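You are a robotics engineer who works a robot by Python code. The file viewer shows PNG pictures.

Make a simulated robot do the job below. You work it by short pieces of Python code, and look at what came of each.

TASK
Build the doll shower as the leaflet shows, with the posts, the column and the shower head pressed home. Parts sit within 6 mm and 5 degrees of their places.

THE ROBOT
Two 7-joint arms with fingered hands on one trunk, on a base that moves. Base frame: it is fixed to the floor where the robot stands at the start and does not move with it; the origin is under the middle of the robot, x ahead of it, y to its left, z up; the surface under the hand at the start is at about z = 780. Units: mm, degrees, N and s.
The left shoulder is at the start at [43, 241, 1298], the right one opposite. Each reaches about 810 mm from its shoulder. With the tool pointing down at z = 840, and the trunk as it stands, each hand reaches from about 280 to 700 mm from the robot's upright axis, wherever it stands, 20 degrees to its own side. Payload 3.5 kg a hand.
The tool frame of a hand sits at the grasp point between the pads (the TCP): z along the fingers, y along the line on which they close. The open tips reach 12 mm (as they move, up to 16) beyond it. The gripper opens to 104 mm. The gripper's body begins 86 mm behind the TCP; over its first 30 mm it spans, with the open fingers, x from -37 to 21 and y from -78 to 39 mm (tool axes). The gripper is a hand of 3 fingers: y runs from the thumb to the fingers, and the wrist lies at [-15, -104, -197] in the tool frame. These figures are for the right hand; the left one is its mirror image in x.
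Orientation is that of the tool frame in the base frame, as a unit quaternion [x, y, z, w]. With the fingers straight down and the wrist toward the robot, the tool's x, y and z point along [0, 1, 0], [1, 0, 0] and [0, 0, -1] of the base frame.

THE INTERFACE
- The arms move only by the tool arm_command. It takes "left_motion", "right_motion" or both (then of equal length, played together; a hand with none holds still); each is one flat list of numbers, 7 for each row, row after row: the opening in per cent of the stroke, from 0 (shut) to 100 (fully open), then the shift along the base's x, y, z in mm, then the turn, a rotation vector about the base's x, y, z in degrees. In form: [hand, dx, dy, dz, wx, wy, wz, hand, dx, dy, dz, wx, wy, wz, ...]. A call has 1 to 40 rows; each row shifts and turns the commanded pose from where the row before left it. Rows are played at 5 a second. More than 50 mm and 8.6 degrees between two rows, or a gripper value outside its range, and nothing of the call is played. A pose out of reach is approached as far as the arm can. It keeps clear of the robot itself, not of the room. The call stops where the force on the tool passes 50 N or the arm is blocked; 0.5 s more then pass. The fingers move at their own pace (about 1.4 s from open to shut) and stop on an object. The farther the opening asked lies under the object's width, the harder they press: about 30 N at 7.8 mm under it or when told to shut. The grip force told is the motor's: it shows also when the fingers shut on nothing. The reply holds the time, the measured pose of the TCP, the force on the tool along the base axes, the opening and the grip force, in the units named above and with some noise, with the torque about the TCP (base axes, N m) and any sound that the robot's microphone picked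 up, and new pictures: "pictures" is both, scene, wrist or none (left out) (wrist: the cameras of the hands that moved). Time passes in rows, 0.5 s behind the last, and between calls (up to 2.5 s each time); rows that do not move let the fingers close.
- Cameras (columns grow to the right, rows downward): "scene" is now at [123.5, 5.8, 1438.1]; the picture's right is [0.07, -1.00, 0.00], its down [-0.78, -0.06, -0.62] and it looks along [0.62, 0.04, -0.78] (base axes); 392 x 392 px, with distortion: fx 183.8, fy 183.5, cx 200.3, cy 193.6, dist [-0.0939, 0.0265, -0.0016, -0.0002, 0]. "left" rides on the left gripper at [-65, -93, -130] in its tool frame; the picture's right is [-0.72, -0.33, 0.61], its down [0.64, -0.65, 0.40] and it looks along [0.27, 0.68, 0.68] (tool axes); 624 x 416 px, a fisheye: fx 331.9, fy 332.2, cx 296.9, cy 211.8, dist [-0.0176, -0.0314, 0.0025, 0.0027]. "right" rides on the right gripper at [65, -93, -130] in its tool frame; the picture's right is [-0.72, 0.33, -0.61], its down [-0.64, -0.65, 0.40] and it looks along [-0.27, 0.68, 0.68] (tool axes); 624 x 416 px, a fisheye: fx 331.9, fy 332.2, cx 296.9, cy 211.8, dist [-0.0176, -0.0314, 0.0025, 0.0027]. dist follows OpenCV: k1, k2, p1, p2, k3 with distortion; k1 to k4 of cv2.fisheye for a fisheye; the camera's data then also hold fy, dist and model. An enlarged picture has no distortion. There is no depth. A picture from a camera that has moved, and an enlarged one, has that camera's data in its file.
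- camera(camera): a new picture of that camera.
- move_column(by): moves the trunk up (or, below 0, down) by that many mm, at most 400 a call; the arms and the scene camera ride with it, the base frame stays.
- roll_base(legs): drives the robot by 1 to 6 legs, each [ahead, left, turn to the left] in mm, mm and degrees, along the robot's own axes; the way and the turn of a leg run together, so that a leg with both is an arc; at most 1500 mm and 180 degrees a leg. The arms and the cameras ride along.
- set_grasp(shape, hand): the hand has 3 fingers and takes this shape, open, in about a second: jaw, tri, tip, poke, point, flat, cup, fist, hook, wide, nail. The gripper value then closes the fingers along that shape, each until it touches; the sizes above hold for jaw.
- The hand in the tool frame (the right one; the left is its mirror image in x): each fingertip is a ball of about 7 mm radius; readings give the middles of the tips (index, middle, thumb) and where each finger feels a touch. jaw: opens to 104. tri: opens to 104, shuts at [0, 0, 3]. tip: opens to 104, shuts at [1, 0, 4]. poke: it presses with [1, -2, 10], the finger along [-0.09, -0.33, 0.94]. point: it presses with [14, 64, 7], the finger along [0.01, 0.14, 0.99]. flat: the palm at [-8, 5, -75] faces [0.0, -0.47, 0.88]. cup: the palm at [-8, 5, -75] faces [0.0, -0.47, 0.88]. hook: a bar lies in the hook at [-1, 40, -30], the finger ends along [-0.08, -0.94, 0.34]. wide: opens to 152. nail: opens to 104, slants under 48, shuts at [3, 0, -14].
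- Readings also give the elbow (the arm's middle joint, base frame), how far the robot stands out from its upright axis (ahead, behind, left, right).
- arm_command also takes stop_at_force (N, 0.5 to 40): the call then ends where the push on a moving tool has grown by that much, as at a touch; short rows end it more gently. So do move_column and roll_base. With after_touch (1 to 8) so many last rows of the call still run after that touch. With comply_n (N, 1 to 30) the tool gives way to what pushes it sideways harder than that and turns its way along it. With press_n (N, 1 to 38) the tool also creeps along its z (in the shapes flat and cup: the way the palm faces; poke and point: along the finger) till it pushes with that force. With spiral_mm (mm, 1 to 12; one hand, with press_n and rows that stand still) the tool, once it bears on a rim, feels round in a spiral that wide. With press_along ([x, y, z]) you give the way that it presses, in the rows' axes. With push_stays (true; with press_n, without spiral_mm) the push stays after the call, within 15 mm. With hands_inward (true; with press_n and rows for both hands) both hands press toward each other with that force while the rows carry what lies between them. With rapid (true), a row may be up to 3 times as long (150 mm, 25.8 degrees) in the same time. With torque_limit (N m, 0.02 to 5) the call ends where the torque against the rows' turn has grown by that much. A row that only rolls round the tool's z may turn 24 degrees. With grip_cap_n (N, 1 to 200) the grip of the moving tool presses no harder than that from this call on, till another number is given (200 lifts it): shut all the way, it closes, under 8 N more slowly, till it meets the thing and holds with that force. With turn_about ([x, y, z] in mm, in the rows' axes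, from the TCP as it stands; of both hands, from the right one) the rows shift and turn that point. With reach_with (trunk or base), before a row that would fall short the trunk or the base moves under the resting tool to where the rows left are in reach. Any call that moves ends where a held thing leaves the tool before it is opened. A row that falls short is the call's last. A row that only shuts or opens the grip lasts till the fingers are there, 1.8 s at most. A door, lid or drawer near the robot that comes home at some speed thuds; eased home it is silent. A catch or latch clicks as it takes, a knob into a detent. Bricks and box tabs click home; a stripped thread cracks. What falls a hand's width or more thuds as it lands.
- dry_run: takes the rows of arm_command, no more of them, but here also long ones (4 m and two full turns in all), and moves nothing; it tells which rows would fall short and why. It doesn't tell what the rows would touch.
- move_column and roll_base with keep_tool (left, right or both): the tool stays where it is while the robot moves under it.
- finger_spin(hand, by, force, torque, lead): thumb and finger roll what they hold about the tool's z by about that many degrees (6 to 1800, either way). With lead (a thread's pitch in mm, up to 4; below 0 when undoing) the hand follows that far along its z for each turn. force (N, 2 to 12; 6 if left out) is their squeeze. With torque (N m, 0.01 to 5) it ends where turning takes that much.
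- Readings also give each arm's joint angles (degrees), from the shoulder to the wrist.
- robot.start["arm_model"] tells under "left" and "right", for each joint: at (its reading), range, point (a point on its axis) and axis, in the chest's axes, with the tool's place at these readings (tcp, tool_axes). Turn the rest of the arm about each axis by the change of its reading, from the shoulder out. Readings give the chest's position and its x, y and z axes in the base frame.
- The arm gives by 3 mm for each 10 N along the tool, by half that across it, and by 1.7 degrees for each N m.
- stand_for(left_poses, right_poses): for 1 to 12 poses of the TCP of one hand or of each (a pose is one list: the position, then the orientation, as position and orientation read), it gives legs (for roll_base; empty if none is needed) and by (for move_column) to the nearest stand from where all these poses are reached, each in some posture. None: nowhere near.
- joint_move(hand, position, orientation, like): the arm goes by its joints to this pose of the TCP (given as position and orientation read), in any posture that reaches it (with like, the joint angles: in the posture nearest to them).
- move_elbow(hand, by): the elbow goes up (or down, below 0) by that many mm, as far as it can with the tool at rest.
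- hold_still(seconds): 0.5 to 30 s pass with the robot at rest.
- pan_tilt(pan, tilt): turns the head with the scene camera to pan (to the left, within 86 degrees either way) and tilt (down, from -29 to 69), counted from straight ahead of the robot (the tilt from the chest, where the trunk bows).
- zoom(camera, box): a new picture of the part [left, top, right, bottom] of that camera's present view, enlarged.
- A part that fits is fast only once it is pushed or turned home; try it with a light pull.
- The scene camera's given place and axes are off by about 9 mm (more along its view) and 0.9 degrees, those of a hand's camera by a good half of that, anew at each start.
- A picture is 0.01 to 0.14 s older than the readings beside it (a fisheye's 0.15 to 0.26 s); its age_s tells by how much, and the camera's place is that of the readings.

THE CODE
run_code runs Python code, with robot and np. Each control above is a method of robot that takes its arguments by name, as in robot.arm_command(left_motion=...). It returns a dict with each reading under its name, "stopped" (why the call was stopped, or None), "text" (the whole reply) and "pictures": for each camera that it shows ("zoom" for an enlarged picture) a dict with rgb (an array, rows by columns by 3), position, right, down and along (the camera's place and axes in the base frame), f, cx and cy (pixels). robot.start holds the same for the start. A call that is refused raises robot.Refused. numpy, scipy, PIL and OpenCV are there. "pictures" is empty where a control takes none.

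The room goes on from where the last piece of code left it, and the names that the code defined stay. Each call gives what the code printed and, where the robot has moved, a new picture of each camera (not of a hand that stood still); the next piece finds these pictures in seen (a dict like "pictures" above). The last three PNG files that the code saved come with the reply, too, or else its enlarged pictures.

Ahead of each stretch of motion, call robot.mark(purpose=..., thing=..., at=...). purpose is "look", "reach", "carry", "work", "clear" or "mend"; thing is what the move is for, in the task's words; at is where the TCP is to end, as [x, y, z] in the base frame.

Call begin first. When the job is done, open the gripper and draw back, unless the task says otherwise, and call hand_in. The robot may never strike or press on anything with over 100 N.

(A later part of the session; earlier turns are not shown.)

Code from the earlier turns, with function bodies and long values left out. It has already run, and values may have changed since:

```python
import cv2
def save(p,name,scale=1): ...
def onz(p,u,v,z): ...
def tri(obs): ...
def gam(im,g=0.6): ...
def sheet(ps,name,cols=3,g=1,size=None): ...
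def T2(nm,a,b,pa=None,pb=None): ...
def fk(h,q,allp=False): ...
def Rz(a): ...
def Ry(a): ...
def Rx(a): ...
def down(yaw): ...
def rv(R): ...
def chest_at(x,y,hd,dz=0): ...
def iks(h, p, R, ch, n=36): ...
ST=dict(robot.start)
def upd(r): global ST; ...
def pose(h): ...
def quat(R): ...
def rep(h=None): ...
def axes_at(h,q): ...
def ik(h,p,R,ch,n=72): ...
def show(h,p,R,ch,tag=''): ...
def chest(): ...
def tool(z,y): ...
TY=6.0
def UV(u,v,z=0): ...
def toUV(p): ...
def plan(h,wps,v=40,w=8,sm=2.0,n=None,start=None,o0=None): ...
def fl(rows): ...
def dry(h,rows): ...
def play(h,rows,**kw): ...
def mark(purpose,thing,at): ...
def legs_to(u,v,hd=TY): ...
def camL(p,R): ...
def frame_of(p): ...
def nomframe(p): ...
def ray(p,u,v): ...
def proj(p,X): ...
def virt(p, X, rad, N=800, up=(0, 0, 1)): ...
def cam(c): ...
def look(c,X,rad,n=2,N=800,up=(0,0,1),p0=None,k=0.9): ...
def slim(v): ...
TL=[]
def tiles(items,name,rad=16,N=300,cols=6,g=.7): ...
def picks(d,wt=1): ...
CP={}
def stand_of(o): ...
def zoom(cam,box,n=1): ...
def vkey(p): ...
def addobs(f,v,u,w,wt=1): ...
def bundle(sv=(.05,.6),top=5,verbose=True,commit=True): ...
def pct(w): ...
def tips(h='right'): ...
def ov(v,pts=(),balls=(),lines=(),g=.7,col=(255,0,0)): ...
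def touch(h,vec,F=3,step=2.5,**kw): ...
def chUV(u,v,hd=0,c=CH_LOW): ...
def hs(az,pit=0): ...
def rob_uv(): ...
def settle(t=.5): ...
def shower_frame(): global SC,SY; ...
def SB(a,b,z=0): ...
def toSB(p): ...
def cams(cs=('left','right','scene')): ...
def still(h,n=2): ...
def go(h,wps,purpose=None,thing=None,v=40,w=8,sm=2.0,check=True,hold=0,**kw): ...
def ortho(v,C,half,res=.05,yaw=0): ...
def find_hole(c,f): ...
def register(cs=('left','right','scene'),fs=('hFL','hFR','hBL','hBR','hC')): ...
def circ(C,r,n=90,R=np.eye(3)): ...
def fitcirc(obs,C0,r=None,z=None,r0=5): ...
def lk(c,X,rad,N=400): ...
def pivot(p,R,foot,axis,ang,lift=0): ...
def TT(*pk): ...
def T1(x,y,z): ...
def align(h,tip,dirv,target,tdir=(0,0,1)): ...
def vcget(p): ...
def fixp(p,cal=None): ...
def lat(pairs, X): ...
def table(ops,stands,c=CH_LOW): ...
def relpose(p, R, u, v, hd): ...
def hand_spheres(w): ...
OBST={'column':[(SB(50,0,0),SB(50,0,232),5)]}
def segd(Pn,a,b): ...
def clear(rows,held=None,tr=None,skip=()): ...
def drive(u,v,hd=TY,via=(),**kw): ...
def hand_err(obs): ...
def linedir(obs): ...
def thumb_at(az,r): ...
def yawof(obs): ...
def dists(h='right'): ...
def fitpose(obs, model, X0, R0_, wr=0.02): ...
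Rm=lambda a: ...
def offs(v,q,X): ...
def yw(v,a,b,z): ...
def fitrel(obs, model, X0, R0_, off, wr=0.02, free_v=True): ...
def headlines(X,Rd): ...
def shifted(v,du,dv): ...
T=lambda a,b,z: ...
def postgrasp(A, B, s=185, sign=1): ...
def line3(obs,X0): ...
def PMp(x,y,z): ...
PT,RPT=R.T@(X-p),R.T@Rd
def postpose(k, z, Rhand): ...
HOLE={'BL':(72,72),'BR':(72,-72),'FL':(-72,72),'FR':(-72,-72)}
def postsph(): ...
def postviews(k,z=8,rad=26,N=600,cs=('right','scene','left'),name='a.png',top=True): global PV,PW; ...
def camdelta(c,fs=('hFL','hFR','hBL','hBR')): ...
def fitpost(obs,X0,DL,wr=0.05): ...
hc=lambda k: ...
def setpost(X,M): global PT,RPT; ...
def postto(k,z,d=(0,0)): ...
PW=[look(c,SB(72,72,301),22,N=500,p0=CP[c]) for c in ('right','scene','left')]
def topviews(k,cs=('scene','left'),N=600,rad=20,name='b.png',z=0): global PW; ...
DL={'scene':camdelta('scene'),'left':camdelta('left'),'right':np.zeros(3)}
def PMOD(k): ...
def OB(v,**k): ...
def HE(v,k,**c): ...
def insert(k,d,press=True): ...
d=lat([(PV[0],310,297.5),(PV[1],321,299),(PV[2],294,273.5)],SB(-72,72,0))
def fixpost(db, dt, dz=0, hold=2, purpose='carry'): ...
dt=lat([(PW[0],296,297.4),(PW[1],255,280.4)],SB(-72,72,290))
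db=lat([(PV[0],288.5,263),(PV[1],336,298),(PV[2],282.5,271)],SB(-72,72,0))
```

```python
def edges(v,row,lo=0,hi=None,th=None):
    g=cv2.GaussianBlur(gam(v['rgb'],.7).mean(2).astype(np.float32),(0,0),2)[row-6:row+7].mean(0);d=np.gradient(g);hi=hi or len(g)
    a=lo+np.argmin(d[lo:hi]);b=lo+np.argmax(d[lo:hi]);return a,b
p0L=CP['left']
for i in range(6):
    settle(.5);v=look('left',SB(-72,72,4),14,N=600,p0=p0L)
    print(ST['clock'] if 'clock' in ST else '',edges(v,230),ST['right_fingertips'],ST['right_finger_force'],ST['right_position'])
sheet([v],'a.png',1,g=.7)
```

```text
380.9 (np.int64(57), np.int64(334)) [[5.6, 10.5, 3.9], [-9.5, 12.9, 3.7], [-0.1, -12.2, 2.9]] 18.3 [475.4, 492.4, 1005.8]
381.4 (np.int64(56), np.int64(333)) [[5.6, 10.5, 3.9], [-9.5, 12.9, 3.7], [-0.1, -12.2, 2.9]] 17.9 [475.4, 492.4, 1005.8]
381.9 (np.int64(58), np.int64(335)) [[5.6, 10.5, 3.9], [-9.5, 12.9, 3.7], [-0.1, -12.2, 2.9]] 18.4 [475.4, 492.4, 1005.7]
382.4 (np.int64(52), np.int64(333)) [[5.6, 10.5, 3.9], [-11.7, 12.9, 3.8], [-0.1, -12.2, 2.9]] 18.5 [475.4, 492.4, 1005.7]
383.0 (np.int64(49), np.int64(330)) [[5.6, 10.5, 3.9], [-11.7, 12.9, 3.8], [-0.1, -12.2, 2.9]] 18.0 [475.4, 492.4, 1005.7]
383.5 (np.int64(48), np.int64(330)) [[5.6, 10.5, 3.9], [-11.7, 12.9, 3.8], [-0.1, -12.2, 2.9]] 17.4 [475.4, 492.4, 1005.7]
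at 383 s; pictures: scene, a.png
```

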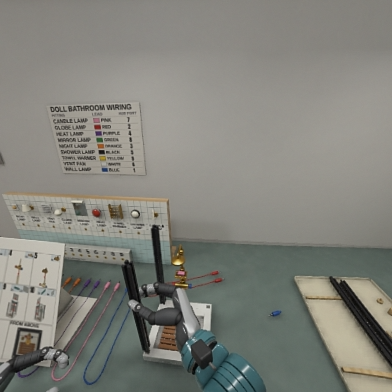

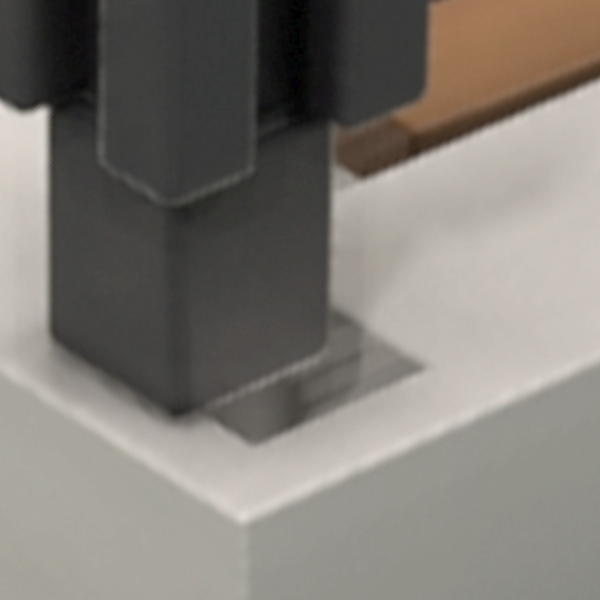

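```python
from scipy import ndimage as ndi
def grads(v,s=2.0):
    if 'gx' not in v:
        g=np.log(cv2.GaussianBlur(v['rgb'].astype(np.float32).mean(2),(0,0),s)+8);v['gy'],v['gx']=np.gradient(g)
    return v['gx'],v['gy']
def match(v,segs,rng=120,step=3,cap=.05):
    # segs: (A,B,inside point or None[,weight]); the inside is the darker side
    gx,gy=grads(v);Q=[];Nn=[];S=[];W=[]
    for s in segs:
        q=proj(v,np.linspace(s[0],s[1],10));t=q[-1]-q[0];n=np.array([t[1],-t[0]])/np.linalg.norm(t)
        if s[2] is not None and n@(proj(v,s[2])[0]-q[0])>0: n=-n
        Q.append(q);Nn+=[n]*10;S+=[s[2] is not None]*10;W+=[s[3] if len(s)>3 else 1]*10
    Q=np.vstack(Q);Nn=np.array(Nn);S=np.array(S);W=np.array(W,float)
    def sc(D):
        P=Q[None]+D[:,None];c=[P[...,1].ravel(),P[...,0].ravel()]
        g=(ndi.map_coordinates(gx,c,order=1).reshape(P.shape[:2])*Nn[:,0]+ndi.map_coordinates(gy,c,order=1).reshape(P.shape[:2])*Nn[:,1])
        g=np.where(S,g,np.abs(g));return (np.tanh(g/cap)*W).sum(1)/W.sum()
    r=np.arange(-rng,rng+1,step);D=np.array(np.meshgrid(r,r)).reshape(2,-1).T.astype(float);b=D[np.argmax(sc(D))]
    r=np.arange(-step,step+.1,.5);D=b+np.array(np.meshgrid(r,r)).reshape(2,-1).T;s=sc(D);b=D[np.argmax(s)]
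    v['ov']=v.get('ov',[])+[Q+b];return b,s.max()
CN=[(1,1),(1,-1),(-1,-1),(-1,1)]
def tenonsegs(v,tip,M):
    out=[];cam_=v['position']
    for h,z0,z1,rb in ((4.75,0,5.5,0),(7.4,13.7,22,1)):
        C=np.array([tip+M@[x*h,y*h,z0] for x,y in CN]);u=proj(v,C)[:,0];i,j=u.argmin(),u.argmax();n=np.linalg.norm(C-cam_,axis=1).argmin();ins=tip+M@[0,0,z0+4]
        for k in (i,j):
            out.append((C[k]+M[:,2]*.7,C[k]+M[:,2]*(z1-z0),ins))
            if k!=n: out.append((C[k]+(C[n]-C[k])*.08,C[k]+(C[n]-C[k])*(.28 if rb else .9),ins,.5 if rb else 1))
    return out
def holesegs(v,k):
    c=SB(*HOLE[k],0);M=Rz(SY);C=np.array([c+M@[x*5.3,y*5.3,0] for x,y in CN]);u=proj(v,C)[:,0];i,j=u.argmin(),u.argmax();n=np.linalg.norm(C-v['position'],axis=1).argmin()
    out=[(C[m]+(C[n]-C[m])*.05,C[m]+(C[n]-C[m])*.95,c) for m in (i,j) if m!=n]
    sa,sb=np.sign(HOLE[k])
    out+=[(SB(sa*82,sb*81,0),SB(sa*82,sb*66,0),SB(sa*90,sb*72,0),.7),(SB(sa*81,sb*82,0),SB(sa*66,sb*82,0),SB(sa*72,sb*90,0),.7)]
    return out
def tenon(k,cs,M=None,name='a.png',z0=2.):
    global PV
    cams(cs);hole=SB(*HOLE[k],0);M=Rz(SY) if M is None else M;A=[];b=[];PV=[];info=[]
    for c in cs:
        v=look(c,hole+[0,0,6],21,N=500,p0=CP[c]);PV.append(v);s=v['f']/np.linalg.norm(hole-v['position'])
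        h,sh_=match(v,holesegs(v,k),36,2);t,st_=match(v,tenonsegs(v,hole+[0,0,z0],M),108,3)
        A+=[v['right'],v['down']*.6];b+=[(t-h)[0]/s,.6*(t-h)[1]/s];info.append((c,np.round(h/s,1).tolist(),round(sh_,2),round(st_,2)))
    A=np.array(A);b=np.array(b);d=np.linalg.lstsq(A,b,rcond=None)[0];res=A@d-b;d=d+[0,0,z0]
    print('tip-hole',d@Rz(SY),'res',np.round(res,1),info)
    ims=[]
    for v in PV:
        im=gam(v['rgb'],.7).copy()
        for Q,col in zip(v['ov'],((0,255,0),(255,0,0))):
            for q in Q: cv2.circle(im,(int(round(q[0])),int(round(q[1]))),1,col,-1)
        ims.append(im)
    sheet(ims,name,len(cs));return d,np.abs(res).max()
d,e=tenon('FL',('right','scene','left'));rep('right')
```

```text
tip-hole [2.02 2.14 1.87] res [-0.1  0.2  0.1  0.2 -0.2 -0.2] [('right', [-1.7, -0.2], np.float64(0.64), np.float64(0.78)), ('scene', [0.0, 0.1], np.float64(0.75), np.float64(0.77)), ('left', [-2.2, -0.2], np.float64(0.65), np.float64(0.86))]
right [ 475.4  492.4 1005.7] z [-0.03  1.    0.03] y [ 1.    0.03 -0.01] w 10.8 gf 17.4 F [0.0, -0.3, 0.3] M [0.01, 0.0, 0.0] q [22.5, 0.0, -46.9, 114.5, 4.4, -31.8, 97.1] el [237.5, 85.1, 862.7]
base [50.0, 282.4, 5.8] chest [113.2, 291.1, 1154.6] stopped None
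left_mean force: [-0.03, -0.26, 0.01]
right_mean force: [0.41, 0.01, -0.31]
right_fingertips: [[5.6, 10.5, 3.9], [-11.7, 12.9, 3.8], [-0.1, -12.2, 2.9]]
right_touch: [[5.2, 8.0, 3.8], [-12.2, 8.8, 3.1], [0.5, -7.0, 3.1]]
at 383 s; pictures: a.png
```

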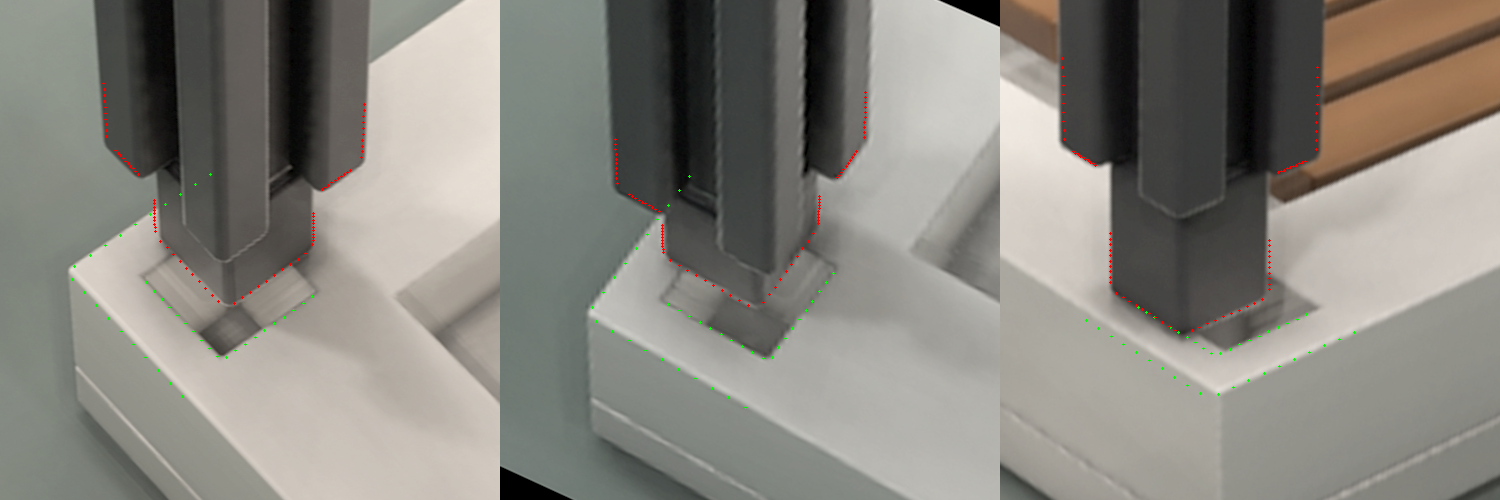

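```python
def tenon(k,cs,M=None,name='a.png',z0=2.):
    global PV
    cams(cs);hole=SB(*HOLE[k],0);M=Rz(SY) if M is None else M;A=[];b=[];PV=[];info=[]
    for c in cs:
        v=look(c,hole+[0,0,6],21,N=500,p0=CP[c]);PV.append(v);s=v['f']/np.linalg.norm(hole-v['position'])
        t,st_=match(v,tenonsegs(v,hole+[0,0,z0],M),132,3)
        m=np.zeros((500,500),np.uint8)
        for h_,za,zb in ((4.8,0,14),(7.5,13.7,70)):
            cv2.fillConvexPoly(m,cv2.convexHull((proj(v,np.array([hole+[0,0,z0]+M@[x*h_,y*h_,z] for x,y in CN for z in (za,zb)]))+t).astype(np.int32)),1)
        m=cv2.dilate(m,np.ones((13,13),np.uint8))>0;v['gx'][m]=0;v['gy'][m]=0
        h,sh_=match(v,holesegs(v,k),40,2)
        A+=[v['right'],v['down']*.6];b+=[(t-h)[0]/s,.6*(t-h)[1]/s];info.append((c,np.round(h/s,1).tolist(),round(float(sh_),2),round(float(st_),2)))
    A=np.array(A);b=np.array(b);d=np.linalg.lstsq(A,b,rcond=None)[0];res=A@d-b;d=d+[0,0,z0]
    print('tip-hole',d@Rz(SY),'res',np.round(res,1),info)
    ims=[]
    for v in PV:
        im=gam(v['rgb'],.7).copy()
        for Q,col in zip(v['ov'],((255,0,0),(0,255,0))):
            for q in Q: cv2.circle(im,(int(round(q[0])),int(round(q[1]))),1,col,-1)
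        ims.append(im)
    sheet(ims,name,len(cs));return d,np.abs(res).max()
def servo(k,cs,n=4,tol=.4,zt=1.8):
    for i in range(n):
        d,e=tenon(k,cs,name=f'{"abc"[i%2]}.png')
        if e>.6 or np.linalg.norm(d[:2])>9: print('unsure');return False
        if np.abs((d@Rz(SY))[:2]).max()<tol: return True
        p,R=pose('right');dz=0 if abs(d[2]-zt)<1 else zt-d[2];m=np.r_[-d[:2]*.9,dz];mark('carry','post',p+m)
        play('right',[[0,*m,0,0,0]]+[[0]*7]*2)
    return False
def insert(k):
    p,R=pose('right');mark('work','post',p+[0,0,-16])
    r=touch('right',[0,0,-18],F=4,step=3)
    dz=p[2]-pose('right')[0][2];print('sank',dz,ST['right_wrist_force'])
    if dz>7:
        f0=ST['right_wrist_force'][2]
        r=touch('right',[0,0,-30],F=20-f0,step=3);print('pressed',p[2]-pose('right')[0][2],ST['right_wrist_force'],[l for l in ST['text'].split('\n') if 'heard' in l])
    return dz
if servo('FL',('right','scene','left')):
    insert('FL');rep('right');cams()
    postviews('FL',z=6,rad=18,N=500,top=False,name='c.png')
```

```text
tip-hole [2.44 2.48 1.24] res [-0.   0.1 -0.   0.  -0.1 -0.1] [('right', [-1.7, -0.2], 0.62, 0.77), ('scene', [-0.0, 0.1], 0.71, 0.77), ('left', [-1.6, -0.5], 0.66, 0.86)]
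tip-hole [0.63 0.29 1.22] res [-0.1  0.   0.1  0.1 -0.1 -0.1] [('right', [0.5, 0.8], 0.58, 0.77), ('scene', [0.0, 0.2], 0.6, 0.82), ('left', [-1.5, -0.4], 0.86, 0.87)]
tip-hole [0.6  0.38 1.04] res [-0.2  0.1  0.1 -0.2 -0.   0. ] [('right', [-1.3, 0.9], 0.57, 0.72), ('scene', [0.2, 0.3], 0.53, 0.81), ('left', [-1.4, -0.5], 0.87, 0.86)]
tip-hole [-0.29  0.3   1.91] res [ 0.   0.1 -0.   0.  -0.  -0.1] [('right', [-0.8, 0.5], 0.59, 0.74), ('scene', [0.0, 0.2], 0.53, 0.8), ('left', [-1.4, -0.5], 0.86, 0.83)]
STOPPED: stopped in row 5 (right hand): the force on the tool changed by as much as was asked; the commanded pose now lies on the row's line, as far along as the tool got
sank 8.5 [0.6, 0.5, -3.7]
pressed 21.700000000000045 [1.5, 0.7, 22.1] ['heard: snap']
right [470.7 490.  986.9] z [-0.03  1.    0.05] y [1.   0.03 0.01] w 10.1 gf 18.1 F [1.5, 0.7, 22.1] M [0.04, -0.16, -0.05] q [19.8, 1.3, -47.1, 111.6, 4.3, -24.4, 95.9] el [227.2, 76.2, 857.1]
base [50.0, 282.4, 5.8] chest [112.4, 290.2, 1155.2] stopped None
right_fingertips: [[5.9, 11.8, 3.8], [-10.6, 13.1, 4.1], [5.4, -10.6, 3.1]]
right_touch: [[5.7, 9.3, 4.8], [-11.4, 8.8, 3.4], [5.2, -6.9, 3.1]]
right joints allow a turn about the tool's z of: [40.0, -320.0]
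heard: snap
at 389 s; pictures: scene, right, a.png, b.png, c.png
```

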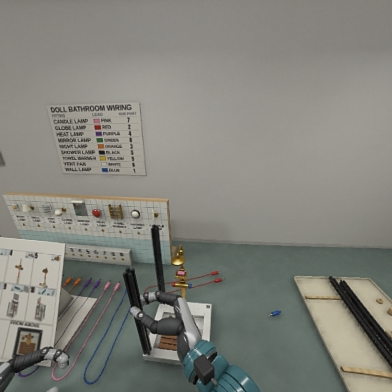

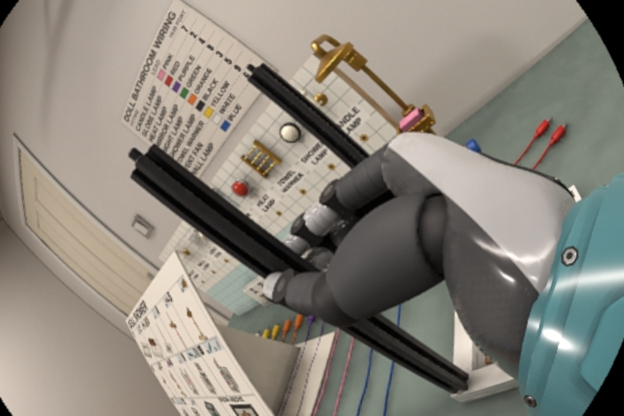

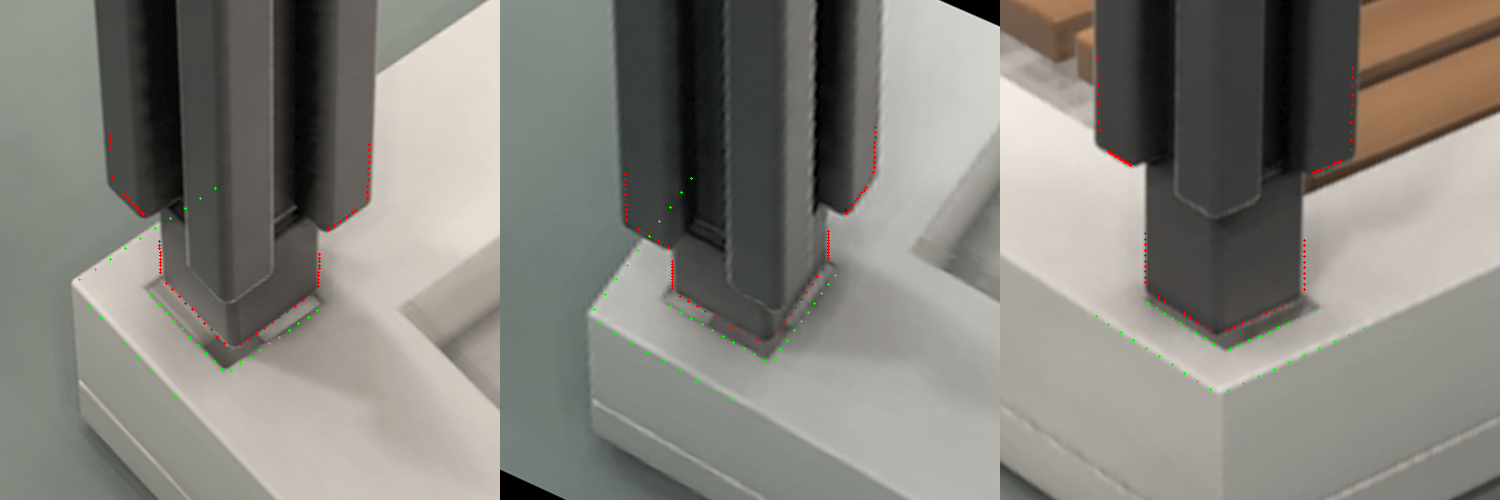

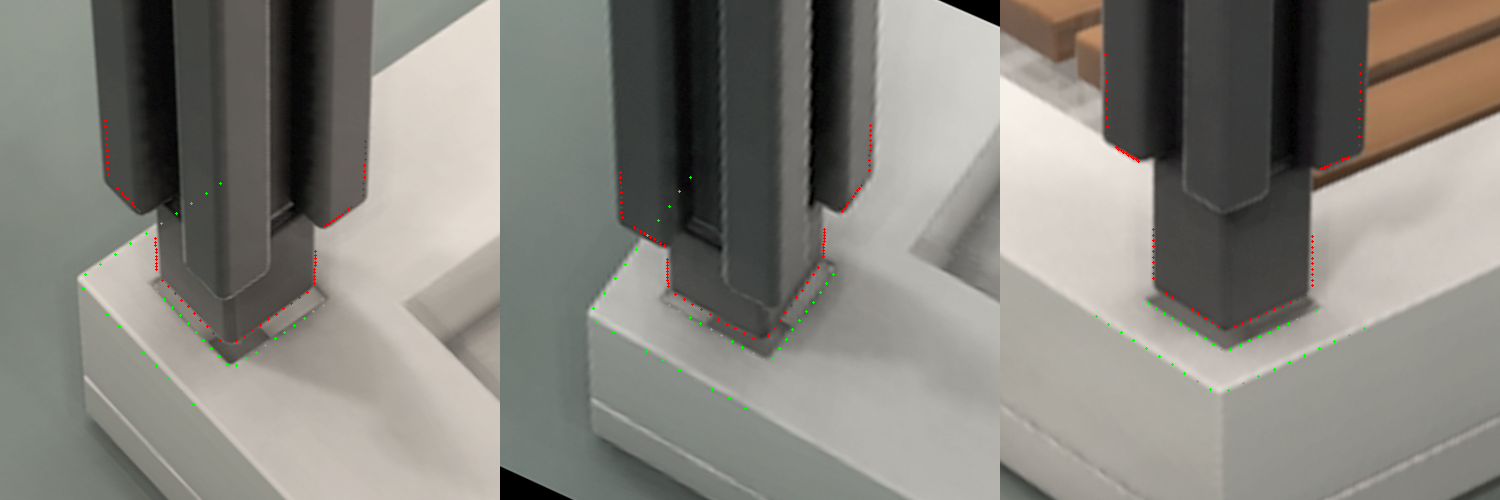

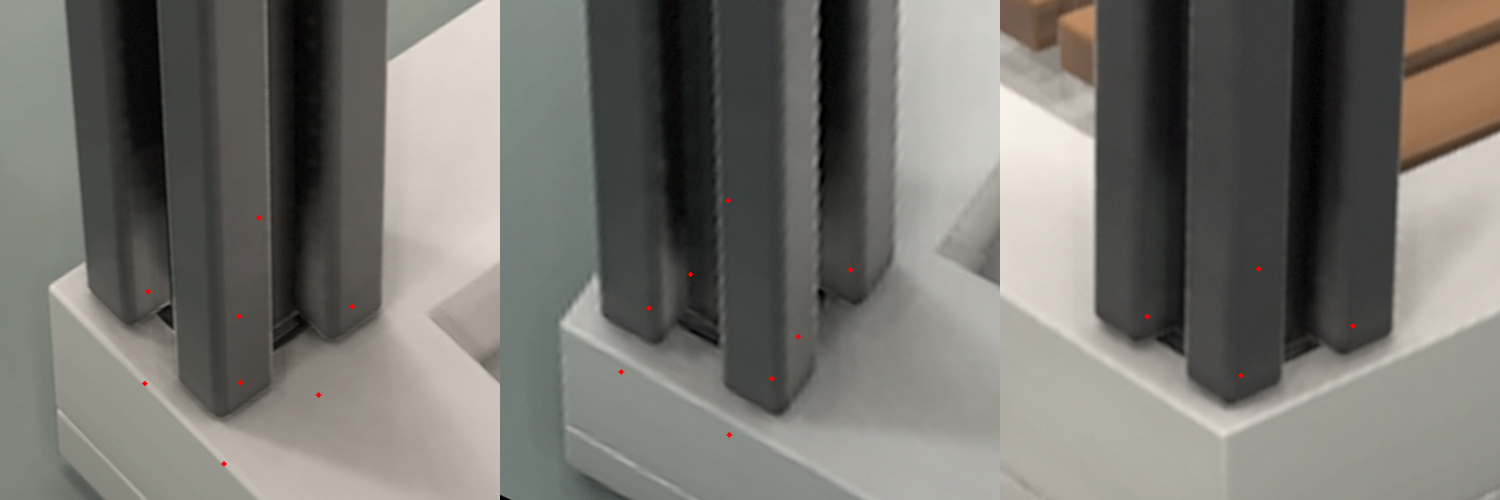

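```python
def topsegs(v,c):
    C=np.array([c+Rz(SY)@[x*7.4,y*7.4,0] for x,y in CN]);u=proj(v,C)[:,0];i,j=u.argmin(),u.argmax();e=np.array([0,0,1.])
    out=[(C[k]-e*14,C[k]-e*1.5,c-e*8) for k in (i,j)]
    r=v['right']*[1,1,0];r/=np.linalg.norm(r)
    out+=[(c+s*2.8*r+e*3.5,c+s*2.8*r+e*7,c+e*5,.7) for s in (1,-1)]
    f=np.cross(e,r);hi=c+e*8.5+(f*1.5 if v['position'][2]>c[2]+8 else -f*1.5)
    out+=[(hi-r*1.2,hi+r*1.2,c,1.)]
    return out
def tops(ks,cs,name='b.png',DLs=None,N=400):
    ims=[];out={}
    for k in ks:
        c0=SB(*HOLE[k],283);A=[];b=[];inf=[]
        for c in cs:
            dl=(DLs or DL).get(c,np.zeros(3))
            v=look(c,c0-dl,19,N=N,p0=CP[c]);s=v['f']/np.linalg.norm(c0-v['position'])
            t,sc_=match(v,topsegs(v,c0-dl),int(N*.24),3)
            A+=[v['right'],v['down']*(.5 if c=='scene' else .15)];b+=[t[0]/s,t[1]/s*(.5 if c=='scene' else .15)];inf.append((c,np.round(t/s,1).tolist(),round(float(sc_),2)))
            im=gam(v['rgb'],.7).copy()
            for q in v['ov'][0]: cv2.circle(im,(int(round(q[0])),int(round(q[1]))),1,(255,0,0),-1)
            cv2.putText(im,k+' '+c,(4,16),0,.55,(255,0,255),1,cv2.LINE_AA);ims.append(im)
        d=np.linalg.lstsq(np.vstack(A+[[0,0,.3]]),np.r_[b,0],rcond=None)[0];out[k]=d;print(k,'top off',d@Rz(SY),inf)
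    sheet(ims,name,min(len(ims),4));return out
def pulltest():
    f0=ST['right_wrist_force'][2];mark('work','post',pose('right')[0]+[0,0,4])
    touch('right',[0,0,f0*.75+3.5],F=f0+4,step=3);f=ST['right_wrist_force'][2];print('pull',f)
    if f<-1: play('right',[[0,0,0,f*.7,0,0,0]]+[[0]*7]*2)
    print('relaxed',ST['right_wrist_force'])
pulltest()
cams();DL={'scene':camdelta('scene',('hFR','hBR')),'left':camdelta('left',('hFR','hBR'))}
T_=tops(['FL','BL'],('scene','left'))
postviews('FL',z=6,rad=18,N=400,top=False,name='a.png')
```

```text
pull -5.2
relaxed [0.2, -0.1, -1.9]
scene 1 delta [-0.27 -0.47 -0.23]
left 1 delta [1.33 0.92 0.3 ]
FL top off [-3.47 -2.2  -2.53] [('scene', [0.0, 6.1], 0.77), ('left', [3.7, -0.6], 0.91)]
BL top off [-1.4  -0.88 -2.07] [('scene', [0.4, 3.7], 0.71), ('left', [1.2, -0.6], 0.93)]
at 392 s; pictures: scene, b.png, a.png
```

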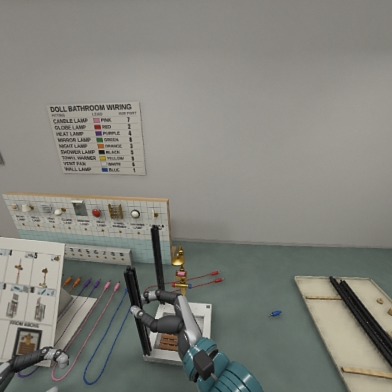

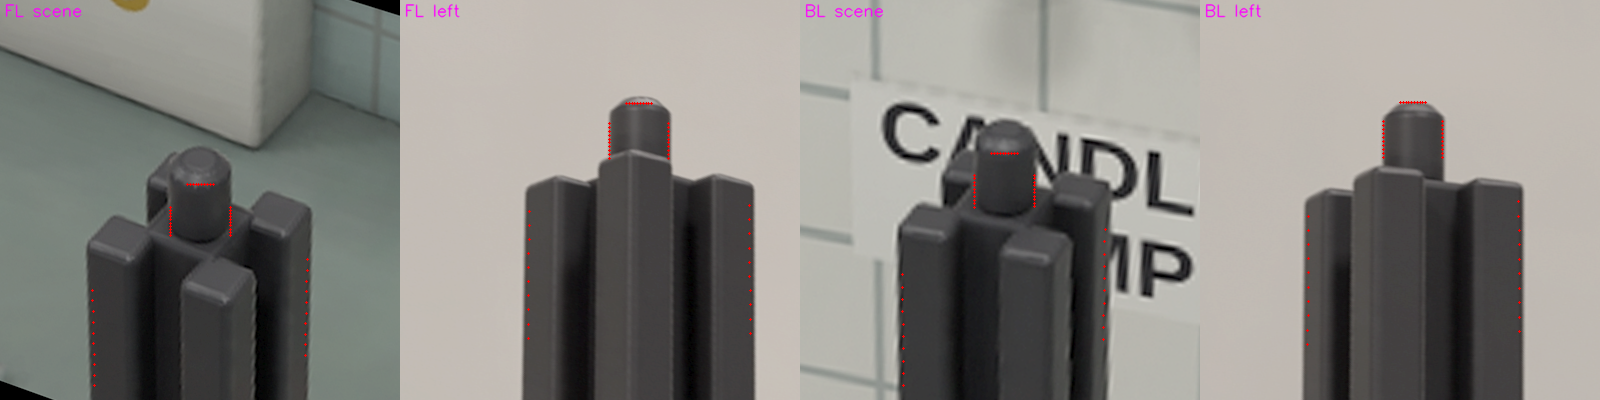

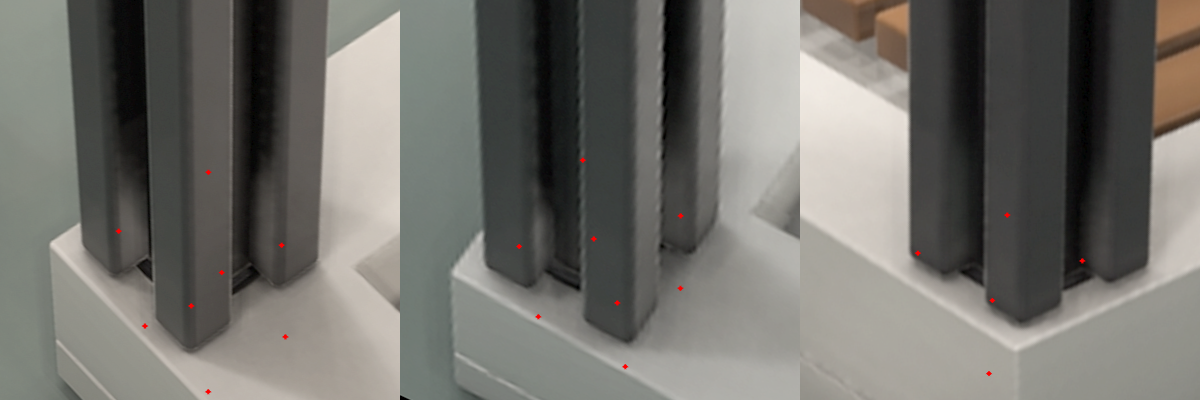

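```python
def tops(ks,cs,name='b.png',DLs=None,N=400):
    ims=[];out={}
    for k in ks:
        c0=SB(*HOLE[k],283);A=[];b=[];inf=[]
        for c in cs:
            dl=(DLs or DL).get(c,np.zeros(3))
            v=look(c,c0-dl,19,N=N,p0=CP[c]);s=v['f']/np.linalg.norm(c0-v['position'])
            t,sc_=match(v,topsegs(v,c0-dl)[:4],int(N*.24),3)
            A+=[v['right'][:2]];b+=[t[0]/s];inf.append((c,round(t[0]/s,1),round(float(sc_),2)))
            im=gam(v['rgb'],.7).copy()
            for q in v['ov'][0]: cv2.circle(im,(int(round(q[0])),int(round(q[1]))),1,(255,0,0),-1)
            cv2.circle(im,tuple(int(x) for x in proj(v,c0-dl+[0,0,8.5])[0]),2,(0,255,0),-1)
            cv2.putText(im,k+' '+c,(4,16),0,.55,(255,0,255),1,cv2.LINE_AA);ims.append(im)
        d=np.r_[np.linalg.lstsq(np.array(A),np.array(b),rcond=None)[0],0];out[k]=d;print(k,'top off',d@Rz(SY),inf)
    sheet(ims,name,min(len(ims),4));return out
T_=tops(['FL'],('scene','left'))
fixpost(np.zeros(3),-T_['FL'],0,1,'work')
p,R=pose('right');mark('clear','post',p+Rz(SY)@[-5,-150,10])
play('right',[[pct(30),0,0,0,0,0,0]])
A3=UV(802.6,-162,806.8);B3=UV(521,-160,806.8)
G,Rg,dpost,_=postgrasp(A3,B3,sign=1)
print(toUV(G),Rg[:,1])
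wps=[(p+Rz(SY)@[0,-30,3],R,pct(30),15),(UV(560,290,1000),hs(TY+85,5),pct(30)),(UV(640,120,985),hs(TY+50,35)),(UV(630,-70,900),hs(TY+12,78)),(G+[0,0,52],Rg,pct(24),25),(G+[0,0,34],Rg,pct(22),15)]
rows=plan('right',wps,v=42,w=8);print(len(rows),dists(),clear(rows))
go('right',wps,'reach','post',v=42,w=8,hold=2)
rep('right');cams()
DL={'scene':camdelta('scene',('hFR','hBR')),'left':camdelta('left',('hFR','hBR'))}
T_=tops(['FL','BL'],('scene','left'))
tiles([(A3,'right'),(B3,'right'),(G+Rz(TY)@[0,-18,0],'right')],'a.png',rad=30,N=560,cols=3)
```

```text
FL top off [-3.15 -2.12  0.  ] [('scene', np.float64(0.0), 0.74), ('left', np.float64(3.7), 0.91)]
[ 620.1 -160.7  802.6] [ 0.1 -1.   0. ]
26 [366. 360. 350. 337. 327. 319. 309. 298. 291. 288. 290. 293. 298. 303. 313. 326. 342. 362. 383. 402. 418. 434. 450. 462. 467. 468.] {'column': (37.4, 3), 'rack': (249.9, 24), 'posts': (95.9, 0), 'z>810': (14.6, 25)}
right [634.5 -95.3 836.7] z [ 0.  0. -1.] y [ 0.1 -1.   0. ] w 20.9 gf 0.0 F [-0.3, 0.1, 0.6] M [0.01, 0.01, 0.04] q [58.5, 45.2, -47.6, 84.9, 26.2, -111.6, 108.7] el [361.2, -126.5, 1017.1]
base [50.0, 282.4, 5.8] chest [113.4, 291.1, 1154.3] stopped None
left_mean force: [0.49, 0.06, 0.23]
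right_mean force: [0.04, 0.32, 0.07]
right_fingertips: [[6.0, 17.6, 3.6], [-11.3, 19.1, 3.6], [-0.4, -19.8, 2.7]]
right joints allow a turn about the tool's z of: [70.0, -180.0]
scene 2 delta [-0.29  0.33 -0.34]
left 1 delta [1.33 1.   0.16]
FL top off [-0.99  0.4   0.  ] [('scene', np.float64(-0.9), 0.83), ('left', np.float64(0.3), 0.95)]
BL top off [-1.71 -0.49  0.  ] [('scene', np.float64(-0.2), 0.67), ('left', np.float64(1.2), 0.92)]
at 400 s; pictures: scene, right, b.png, a.png
```

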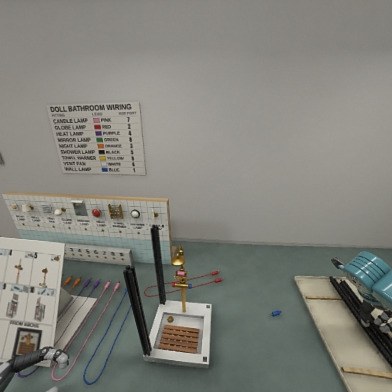

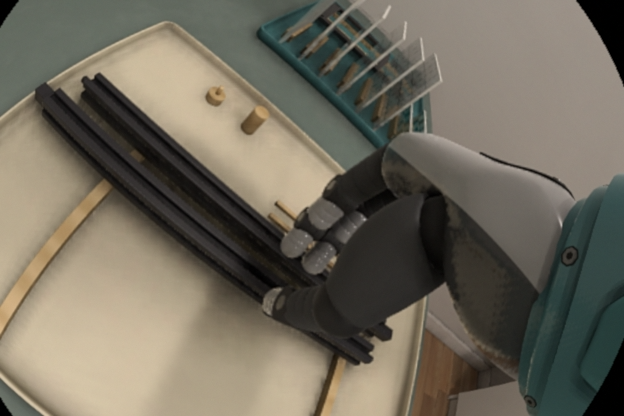

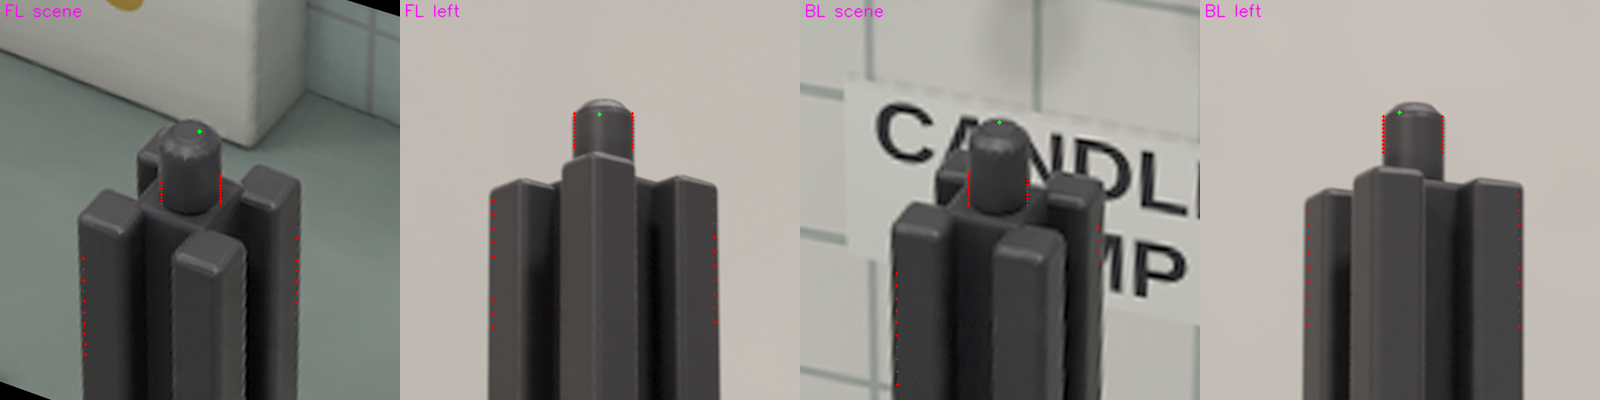

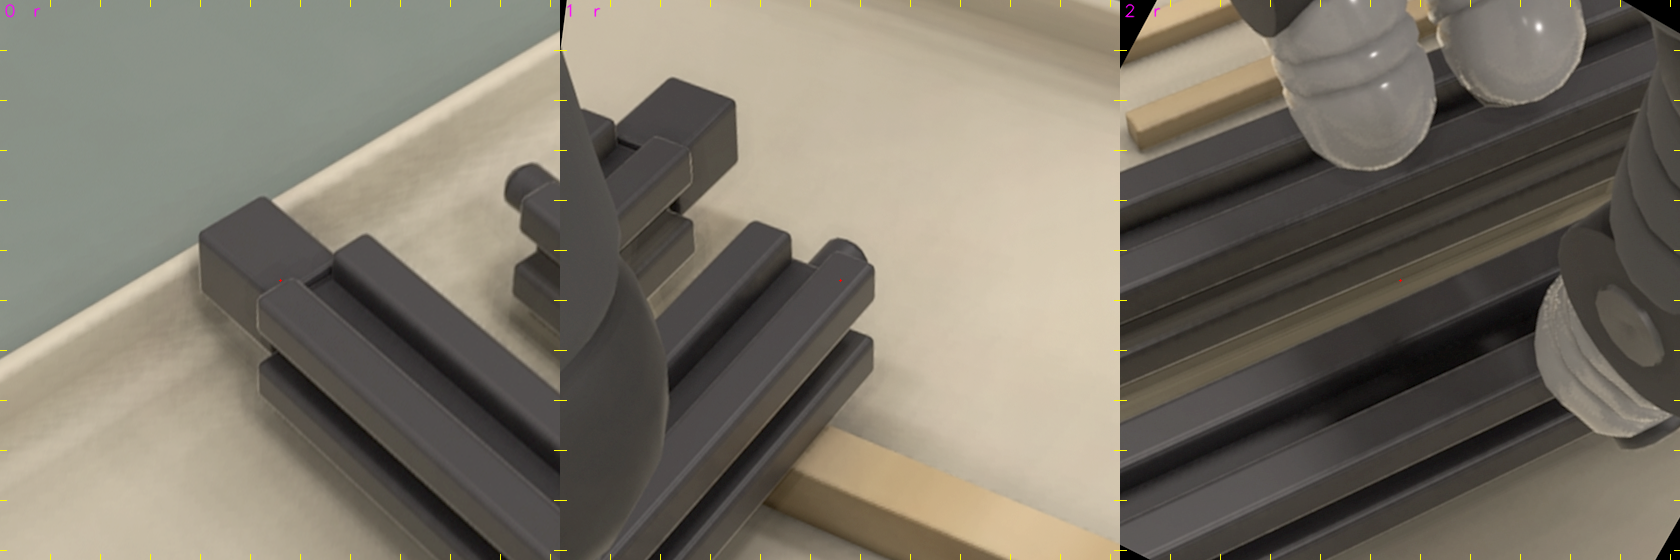

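```python
A=np.array([onz(TL[0][1],*q,806.8) for q in [(366,234),(257,298)]]);B=np.array([onz(TL[1][1],*q,806.8) for q in [(193,220),(315,267)]])
print([toUV(x) for x in [*A,*B]],toUV(onz(TL[1][1],133,150,806.8)),toUV(onz(TL[0][1],521,203,806.8)),[toUV(onz(TL[2][1],*q,806.8)) for q in [(0,292),(530,75)]])
G,Rg,dpost,Lp=postgrasp(A.mean(0),B.mean(0),s=180,sign=1);print(toUV(G),Lp)
def slantgrab(G,Rg,shift,cap=16):
    go('right',[(G+Rz(TY)@[0,2,20],Rg,pct(22),12),(G+Rz(TY)@[0,2.5,11.5],Rg,pct(22),8)],'reach','post',sm=1)
    p,R=pose('right');dz=G[2]-p[2];mark('reach','post',G+Rz(TY)@[0,shift,0]);s=shift-2.5
    rows=[[pct(22),*(Rz(TY)@[0,a*s,b]),0,0,0] for a,b in ((.3,-.7),(.3,-1),(.2,-2),(.2,-3),(0,dz+6.7))]
    r=play('right',rows,stop_at_force=4)
    print(toUV(pose('right')[0]),ST['right_wrist_force'],ST.get('right_touch'))
    return pose('right')[0][2]<G[2]+2.5
def liftpost(s,dpost,cap=16):
    play('right',[[0]*7]*2,grip_cap_n=cap)
    p,R=pose('right');mark('carry','post',p+[0,0,35])
    Rpost0=np.c_[[0,0,1],np.cross(dpost,[0,0,1]),dpost];setpost(p+R@[-2.5,-1,3.5]-s*dpost,Rpost0)
    play('right',[[0,0,0,5,0,0,0],[0,0,0,10,0,0,0],[0,0,0,12,0,0,0],[0,0,0,8,0,0,0]]+[[0]*7]*1)
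    rep('right');cams(('right',));p,R=pose('right')
    tiles([(p+R@PT,'right'),(p+R@(PT+RPT@[0,0,284]),'right')],'a.png',rad=24,N=480,cols=2)
OBST['posts']=[(SB(*HOLE[k],0),SB(*HOLE[k],290),11) for k in ('BL','FL')]
if slantgrab(G,Rg,13):
    liftpost(180,dpost);p,R=pose('right')
    Pf,Rf=postpose('BR',27,hs(SY+180,180))
    wps=[(p+[0,5,40],R,0,25),(UV(640,-70,920),hs(TY+45,90)),(UV(660,30,985),hs(TY+110,110)),(UV(690,150,1035),hs(TY+160,150)),(Pf+Rz(SY)@[5,-45,14],Rf),(Pf,Rf,0,15)]
    rows=plan('right',wps,v=42,w=7.5);print(len(rows),dists(),clear(rows,held=postsph()))
    print([np.round(toUV(p_+R_@(PT+RPT@[0,0,-14]))) for p_,R_ in plan.tr[::3]])
    print(robot.dry_run(right_motion=fl(rows))['text'])
```

```text
[array([ 801.81, -173.64,  806.8 ]), array([ 802.05, -158.44,  806.8 ]), array([ 517.17, -173.33,  806.8 ]), array([ 517.28, -157.75,  806.8 ])] [ 509.93 -185.98  806.8 ] [ 794.44 -190.06  806.8 ] [array([ 647.87, -188.57,  806.8 ]), array([ 582.44, -187.71,  806.8 ])]
[ 624.43 -165.73  802.6 ] 284.70652784217435
STOPPED: stopped in row 5 (right hand): the force on the tool changed by as much as was asked; the commanded pose now lies on the row's line, as far along as the tool got
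[ 624.19 -152.38  810.8 ] [1.1, 0.3, 1.8] [None, [-12.0, 34.7, 2.5], None]
at 402 s; pictures: scene, right
```

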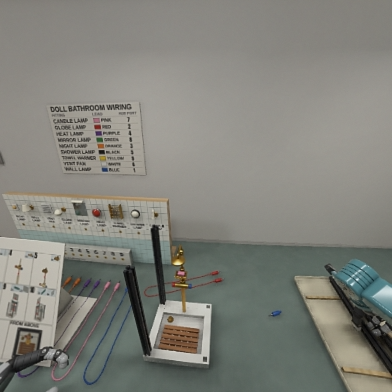

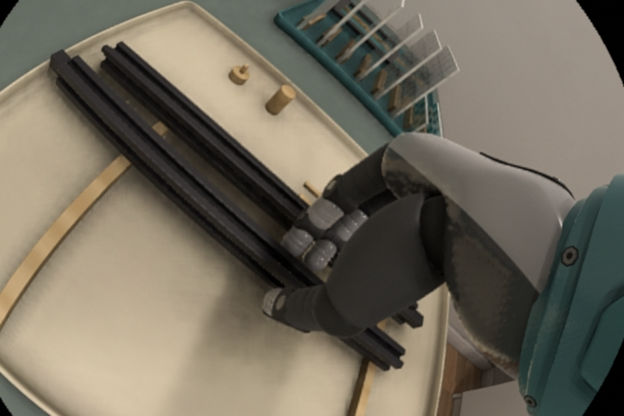

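```python
p,R=pose('right');dz=G[2]-p[2];mark('reach','post',G+Rz(TY)@[0,21,0])
r=play('right',[[pct(22),*(Rz(TY)@[0,a,b]),0,0,0] for a,b in ((3.5,0),(2.5,-1.5),(1.5,-2.5),(0.5,dz+4))],stop_at_force=4)
print(toUV(pose('right')[0]),ST['right_wrist_force'],ST.get('right_touch'))
if pose('right')[0][2]<G[2]+2.5:
    liftpost(180,dpost);p,R=pose('right')
    Pf,Rf=postpose('BR',27,hs(SY+180,180))
    wps=[(p+[0,5,40],R,0,25),(UV(640,-70,920),hs(TY+45,90)),(UV(660,30,985),hs(TY+110,110)),(UV(690,150,1035),hs(TY+160,150)),(Pf+Rz(SY)@[5,-45,14],Rf),(Pf,Rf,0,15)]
    rows=plan('right',wps,v=42,w=7.5);print(len(rows),dists(),clear(rows,held=postsph()))
    print([np.round(toUV(p_+R_@(PT+RPT@[0,0,-14]))) for p_,R_ in plan.tr[::3]])
    print(robot.dry_run(right_motion=fl(rows))['text'])
```

```text
[ 624.01 -144.52  801.3 ] [-0.2, 0.8, -0.9] None
right [634.8 -78.5 836.5] z [ 0.  0. -1.] y [ 0.1 -1.   0. ] w 8.6 gf 16.1 F [-0.1, 0.5, -0.4] M [0.0, 0.02, 0.0] q [58.5, 42.6, -47.0, 84.8, 24.5, -113.4, 109.1] el [369.1, -113.1, 1008.7]
base [50.0, 282.4, 5.8] chest [113.4, 291.1, 1154.3] stopped None
right_fingertips: [[6.0, 10.1, 4.5], [-11.6, 11.5, 3.9], [-0.6, -15.1, 2.4]]
right_touch: [[7.2, 6.2, 5.3], [-10.9, 6.0, 3.8], [-1.2, -9.5, 3.9]]
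right joints allow a turn about the tool's z of: [70.0, -190.0]
35 [465. 461. 452. 441. 429. 419. 409. 401. 395. 391. 387. 383. 381. 379. 379. 379. 380. 378. 371. 364. 357. 352. 349. 346. 345. 343. 338. 333. 333. 338. 345.
 352. 358. 362. 364.] {'column': (20.8, 34), 'rack': (272.5, 0), 'posts': (97.2, 34), 'z>810': (-0.4, 34)}
[array([ 815., -143.,  839.]), array([816., -88., 882.]), array([796.,  15., 904.]), array([753., 101., 916.]), array([695., 160., 915.]), array([631., 192., 914.]), array([587., 200., 905.]), array([579., 197., 883.]), array([592., 185., 869.]), array([627., 204., 847.]), array([667., 252., 829.]), array([667., 292., 818.])]
every row is in reach
right fingertips at the last pose, as now bent (base frame): [[633.0, 375.0, 1000.0], [632.0, 376.0, 1018.0], [633.0, 350.0, 1008.0]]
at 406 s; pictures: scene, right, a.png
```

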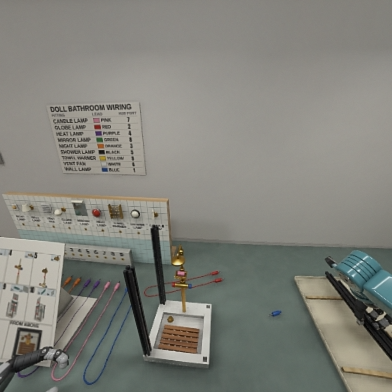

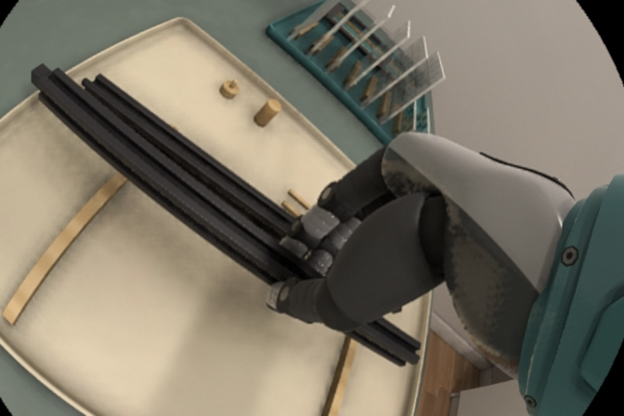

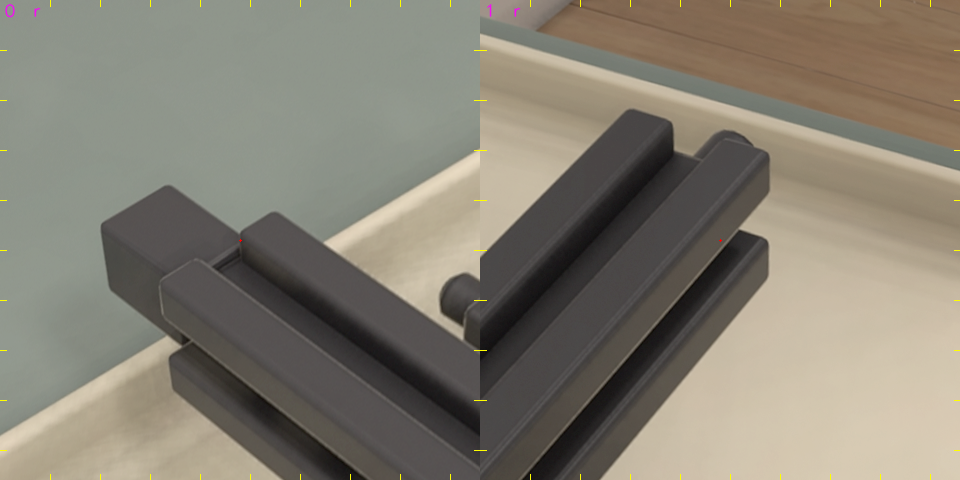

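```python
go('right',wps,'carry','post',v=42,w=7.5,hold=2)
rep('right');cams()
DL={'scene':camdelta('scene',('hFR',)),'left':camdelta('left',('hFR','hBR')),'right':np.zeros(3)}
postviews('BR',z=12,rad=28)
```

```text
right [ 629.4  364.3 1006.9] z [ 1.    0.09 -0.  ] y [-0.09  1.    0.  ] w 8.1 gf 16.1 F [-0.4, -0.1, -1.2] M [0.01, 0.01, 0.03] q [69.2, 27.7, -81.5, 114.2, -23.0, -47.4, -6.4] el [412.4, -33.5, 1009.8]
base [50.0, 282.4, 5.8] chest [113.5, 291.1, 1154.1] stopped None
left_mean force: [-0.33, -0.12, 0.28]
right_mean force: [-0.19, 0.17, -0.89]
right_fingertips: [[6.3, 11.0, 4.9], [-11.6, 11.5, 3.9], [1.0, -14.2, 3.0]]
right_touch: [[7.4, 5.5, 4.7], [-10.7, 6.2, 4.3], [0.8, -10.6, 4.0]]
right joints allow a turn about the tool's z of: [130.0, -170.0]
scene 1 delta [-0.41  0.95 -0.13]
left 1 delta [1.4  1.08 0.12]
at 414 s; pictures: scene, right, a.png, b.png
```

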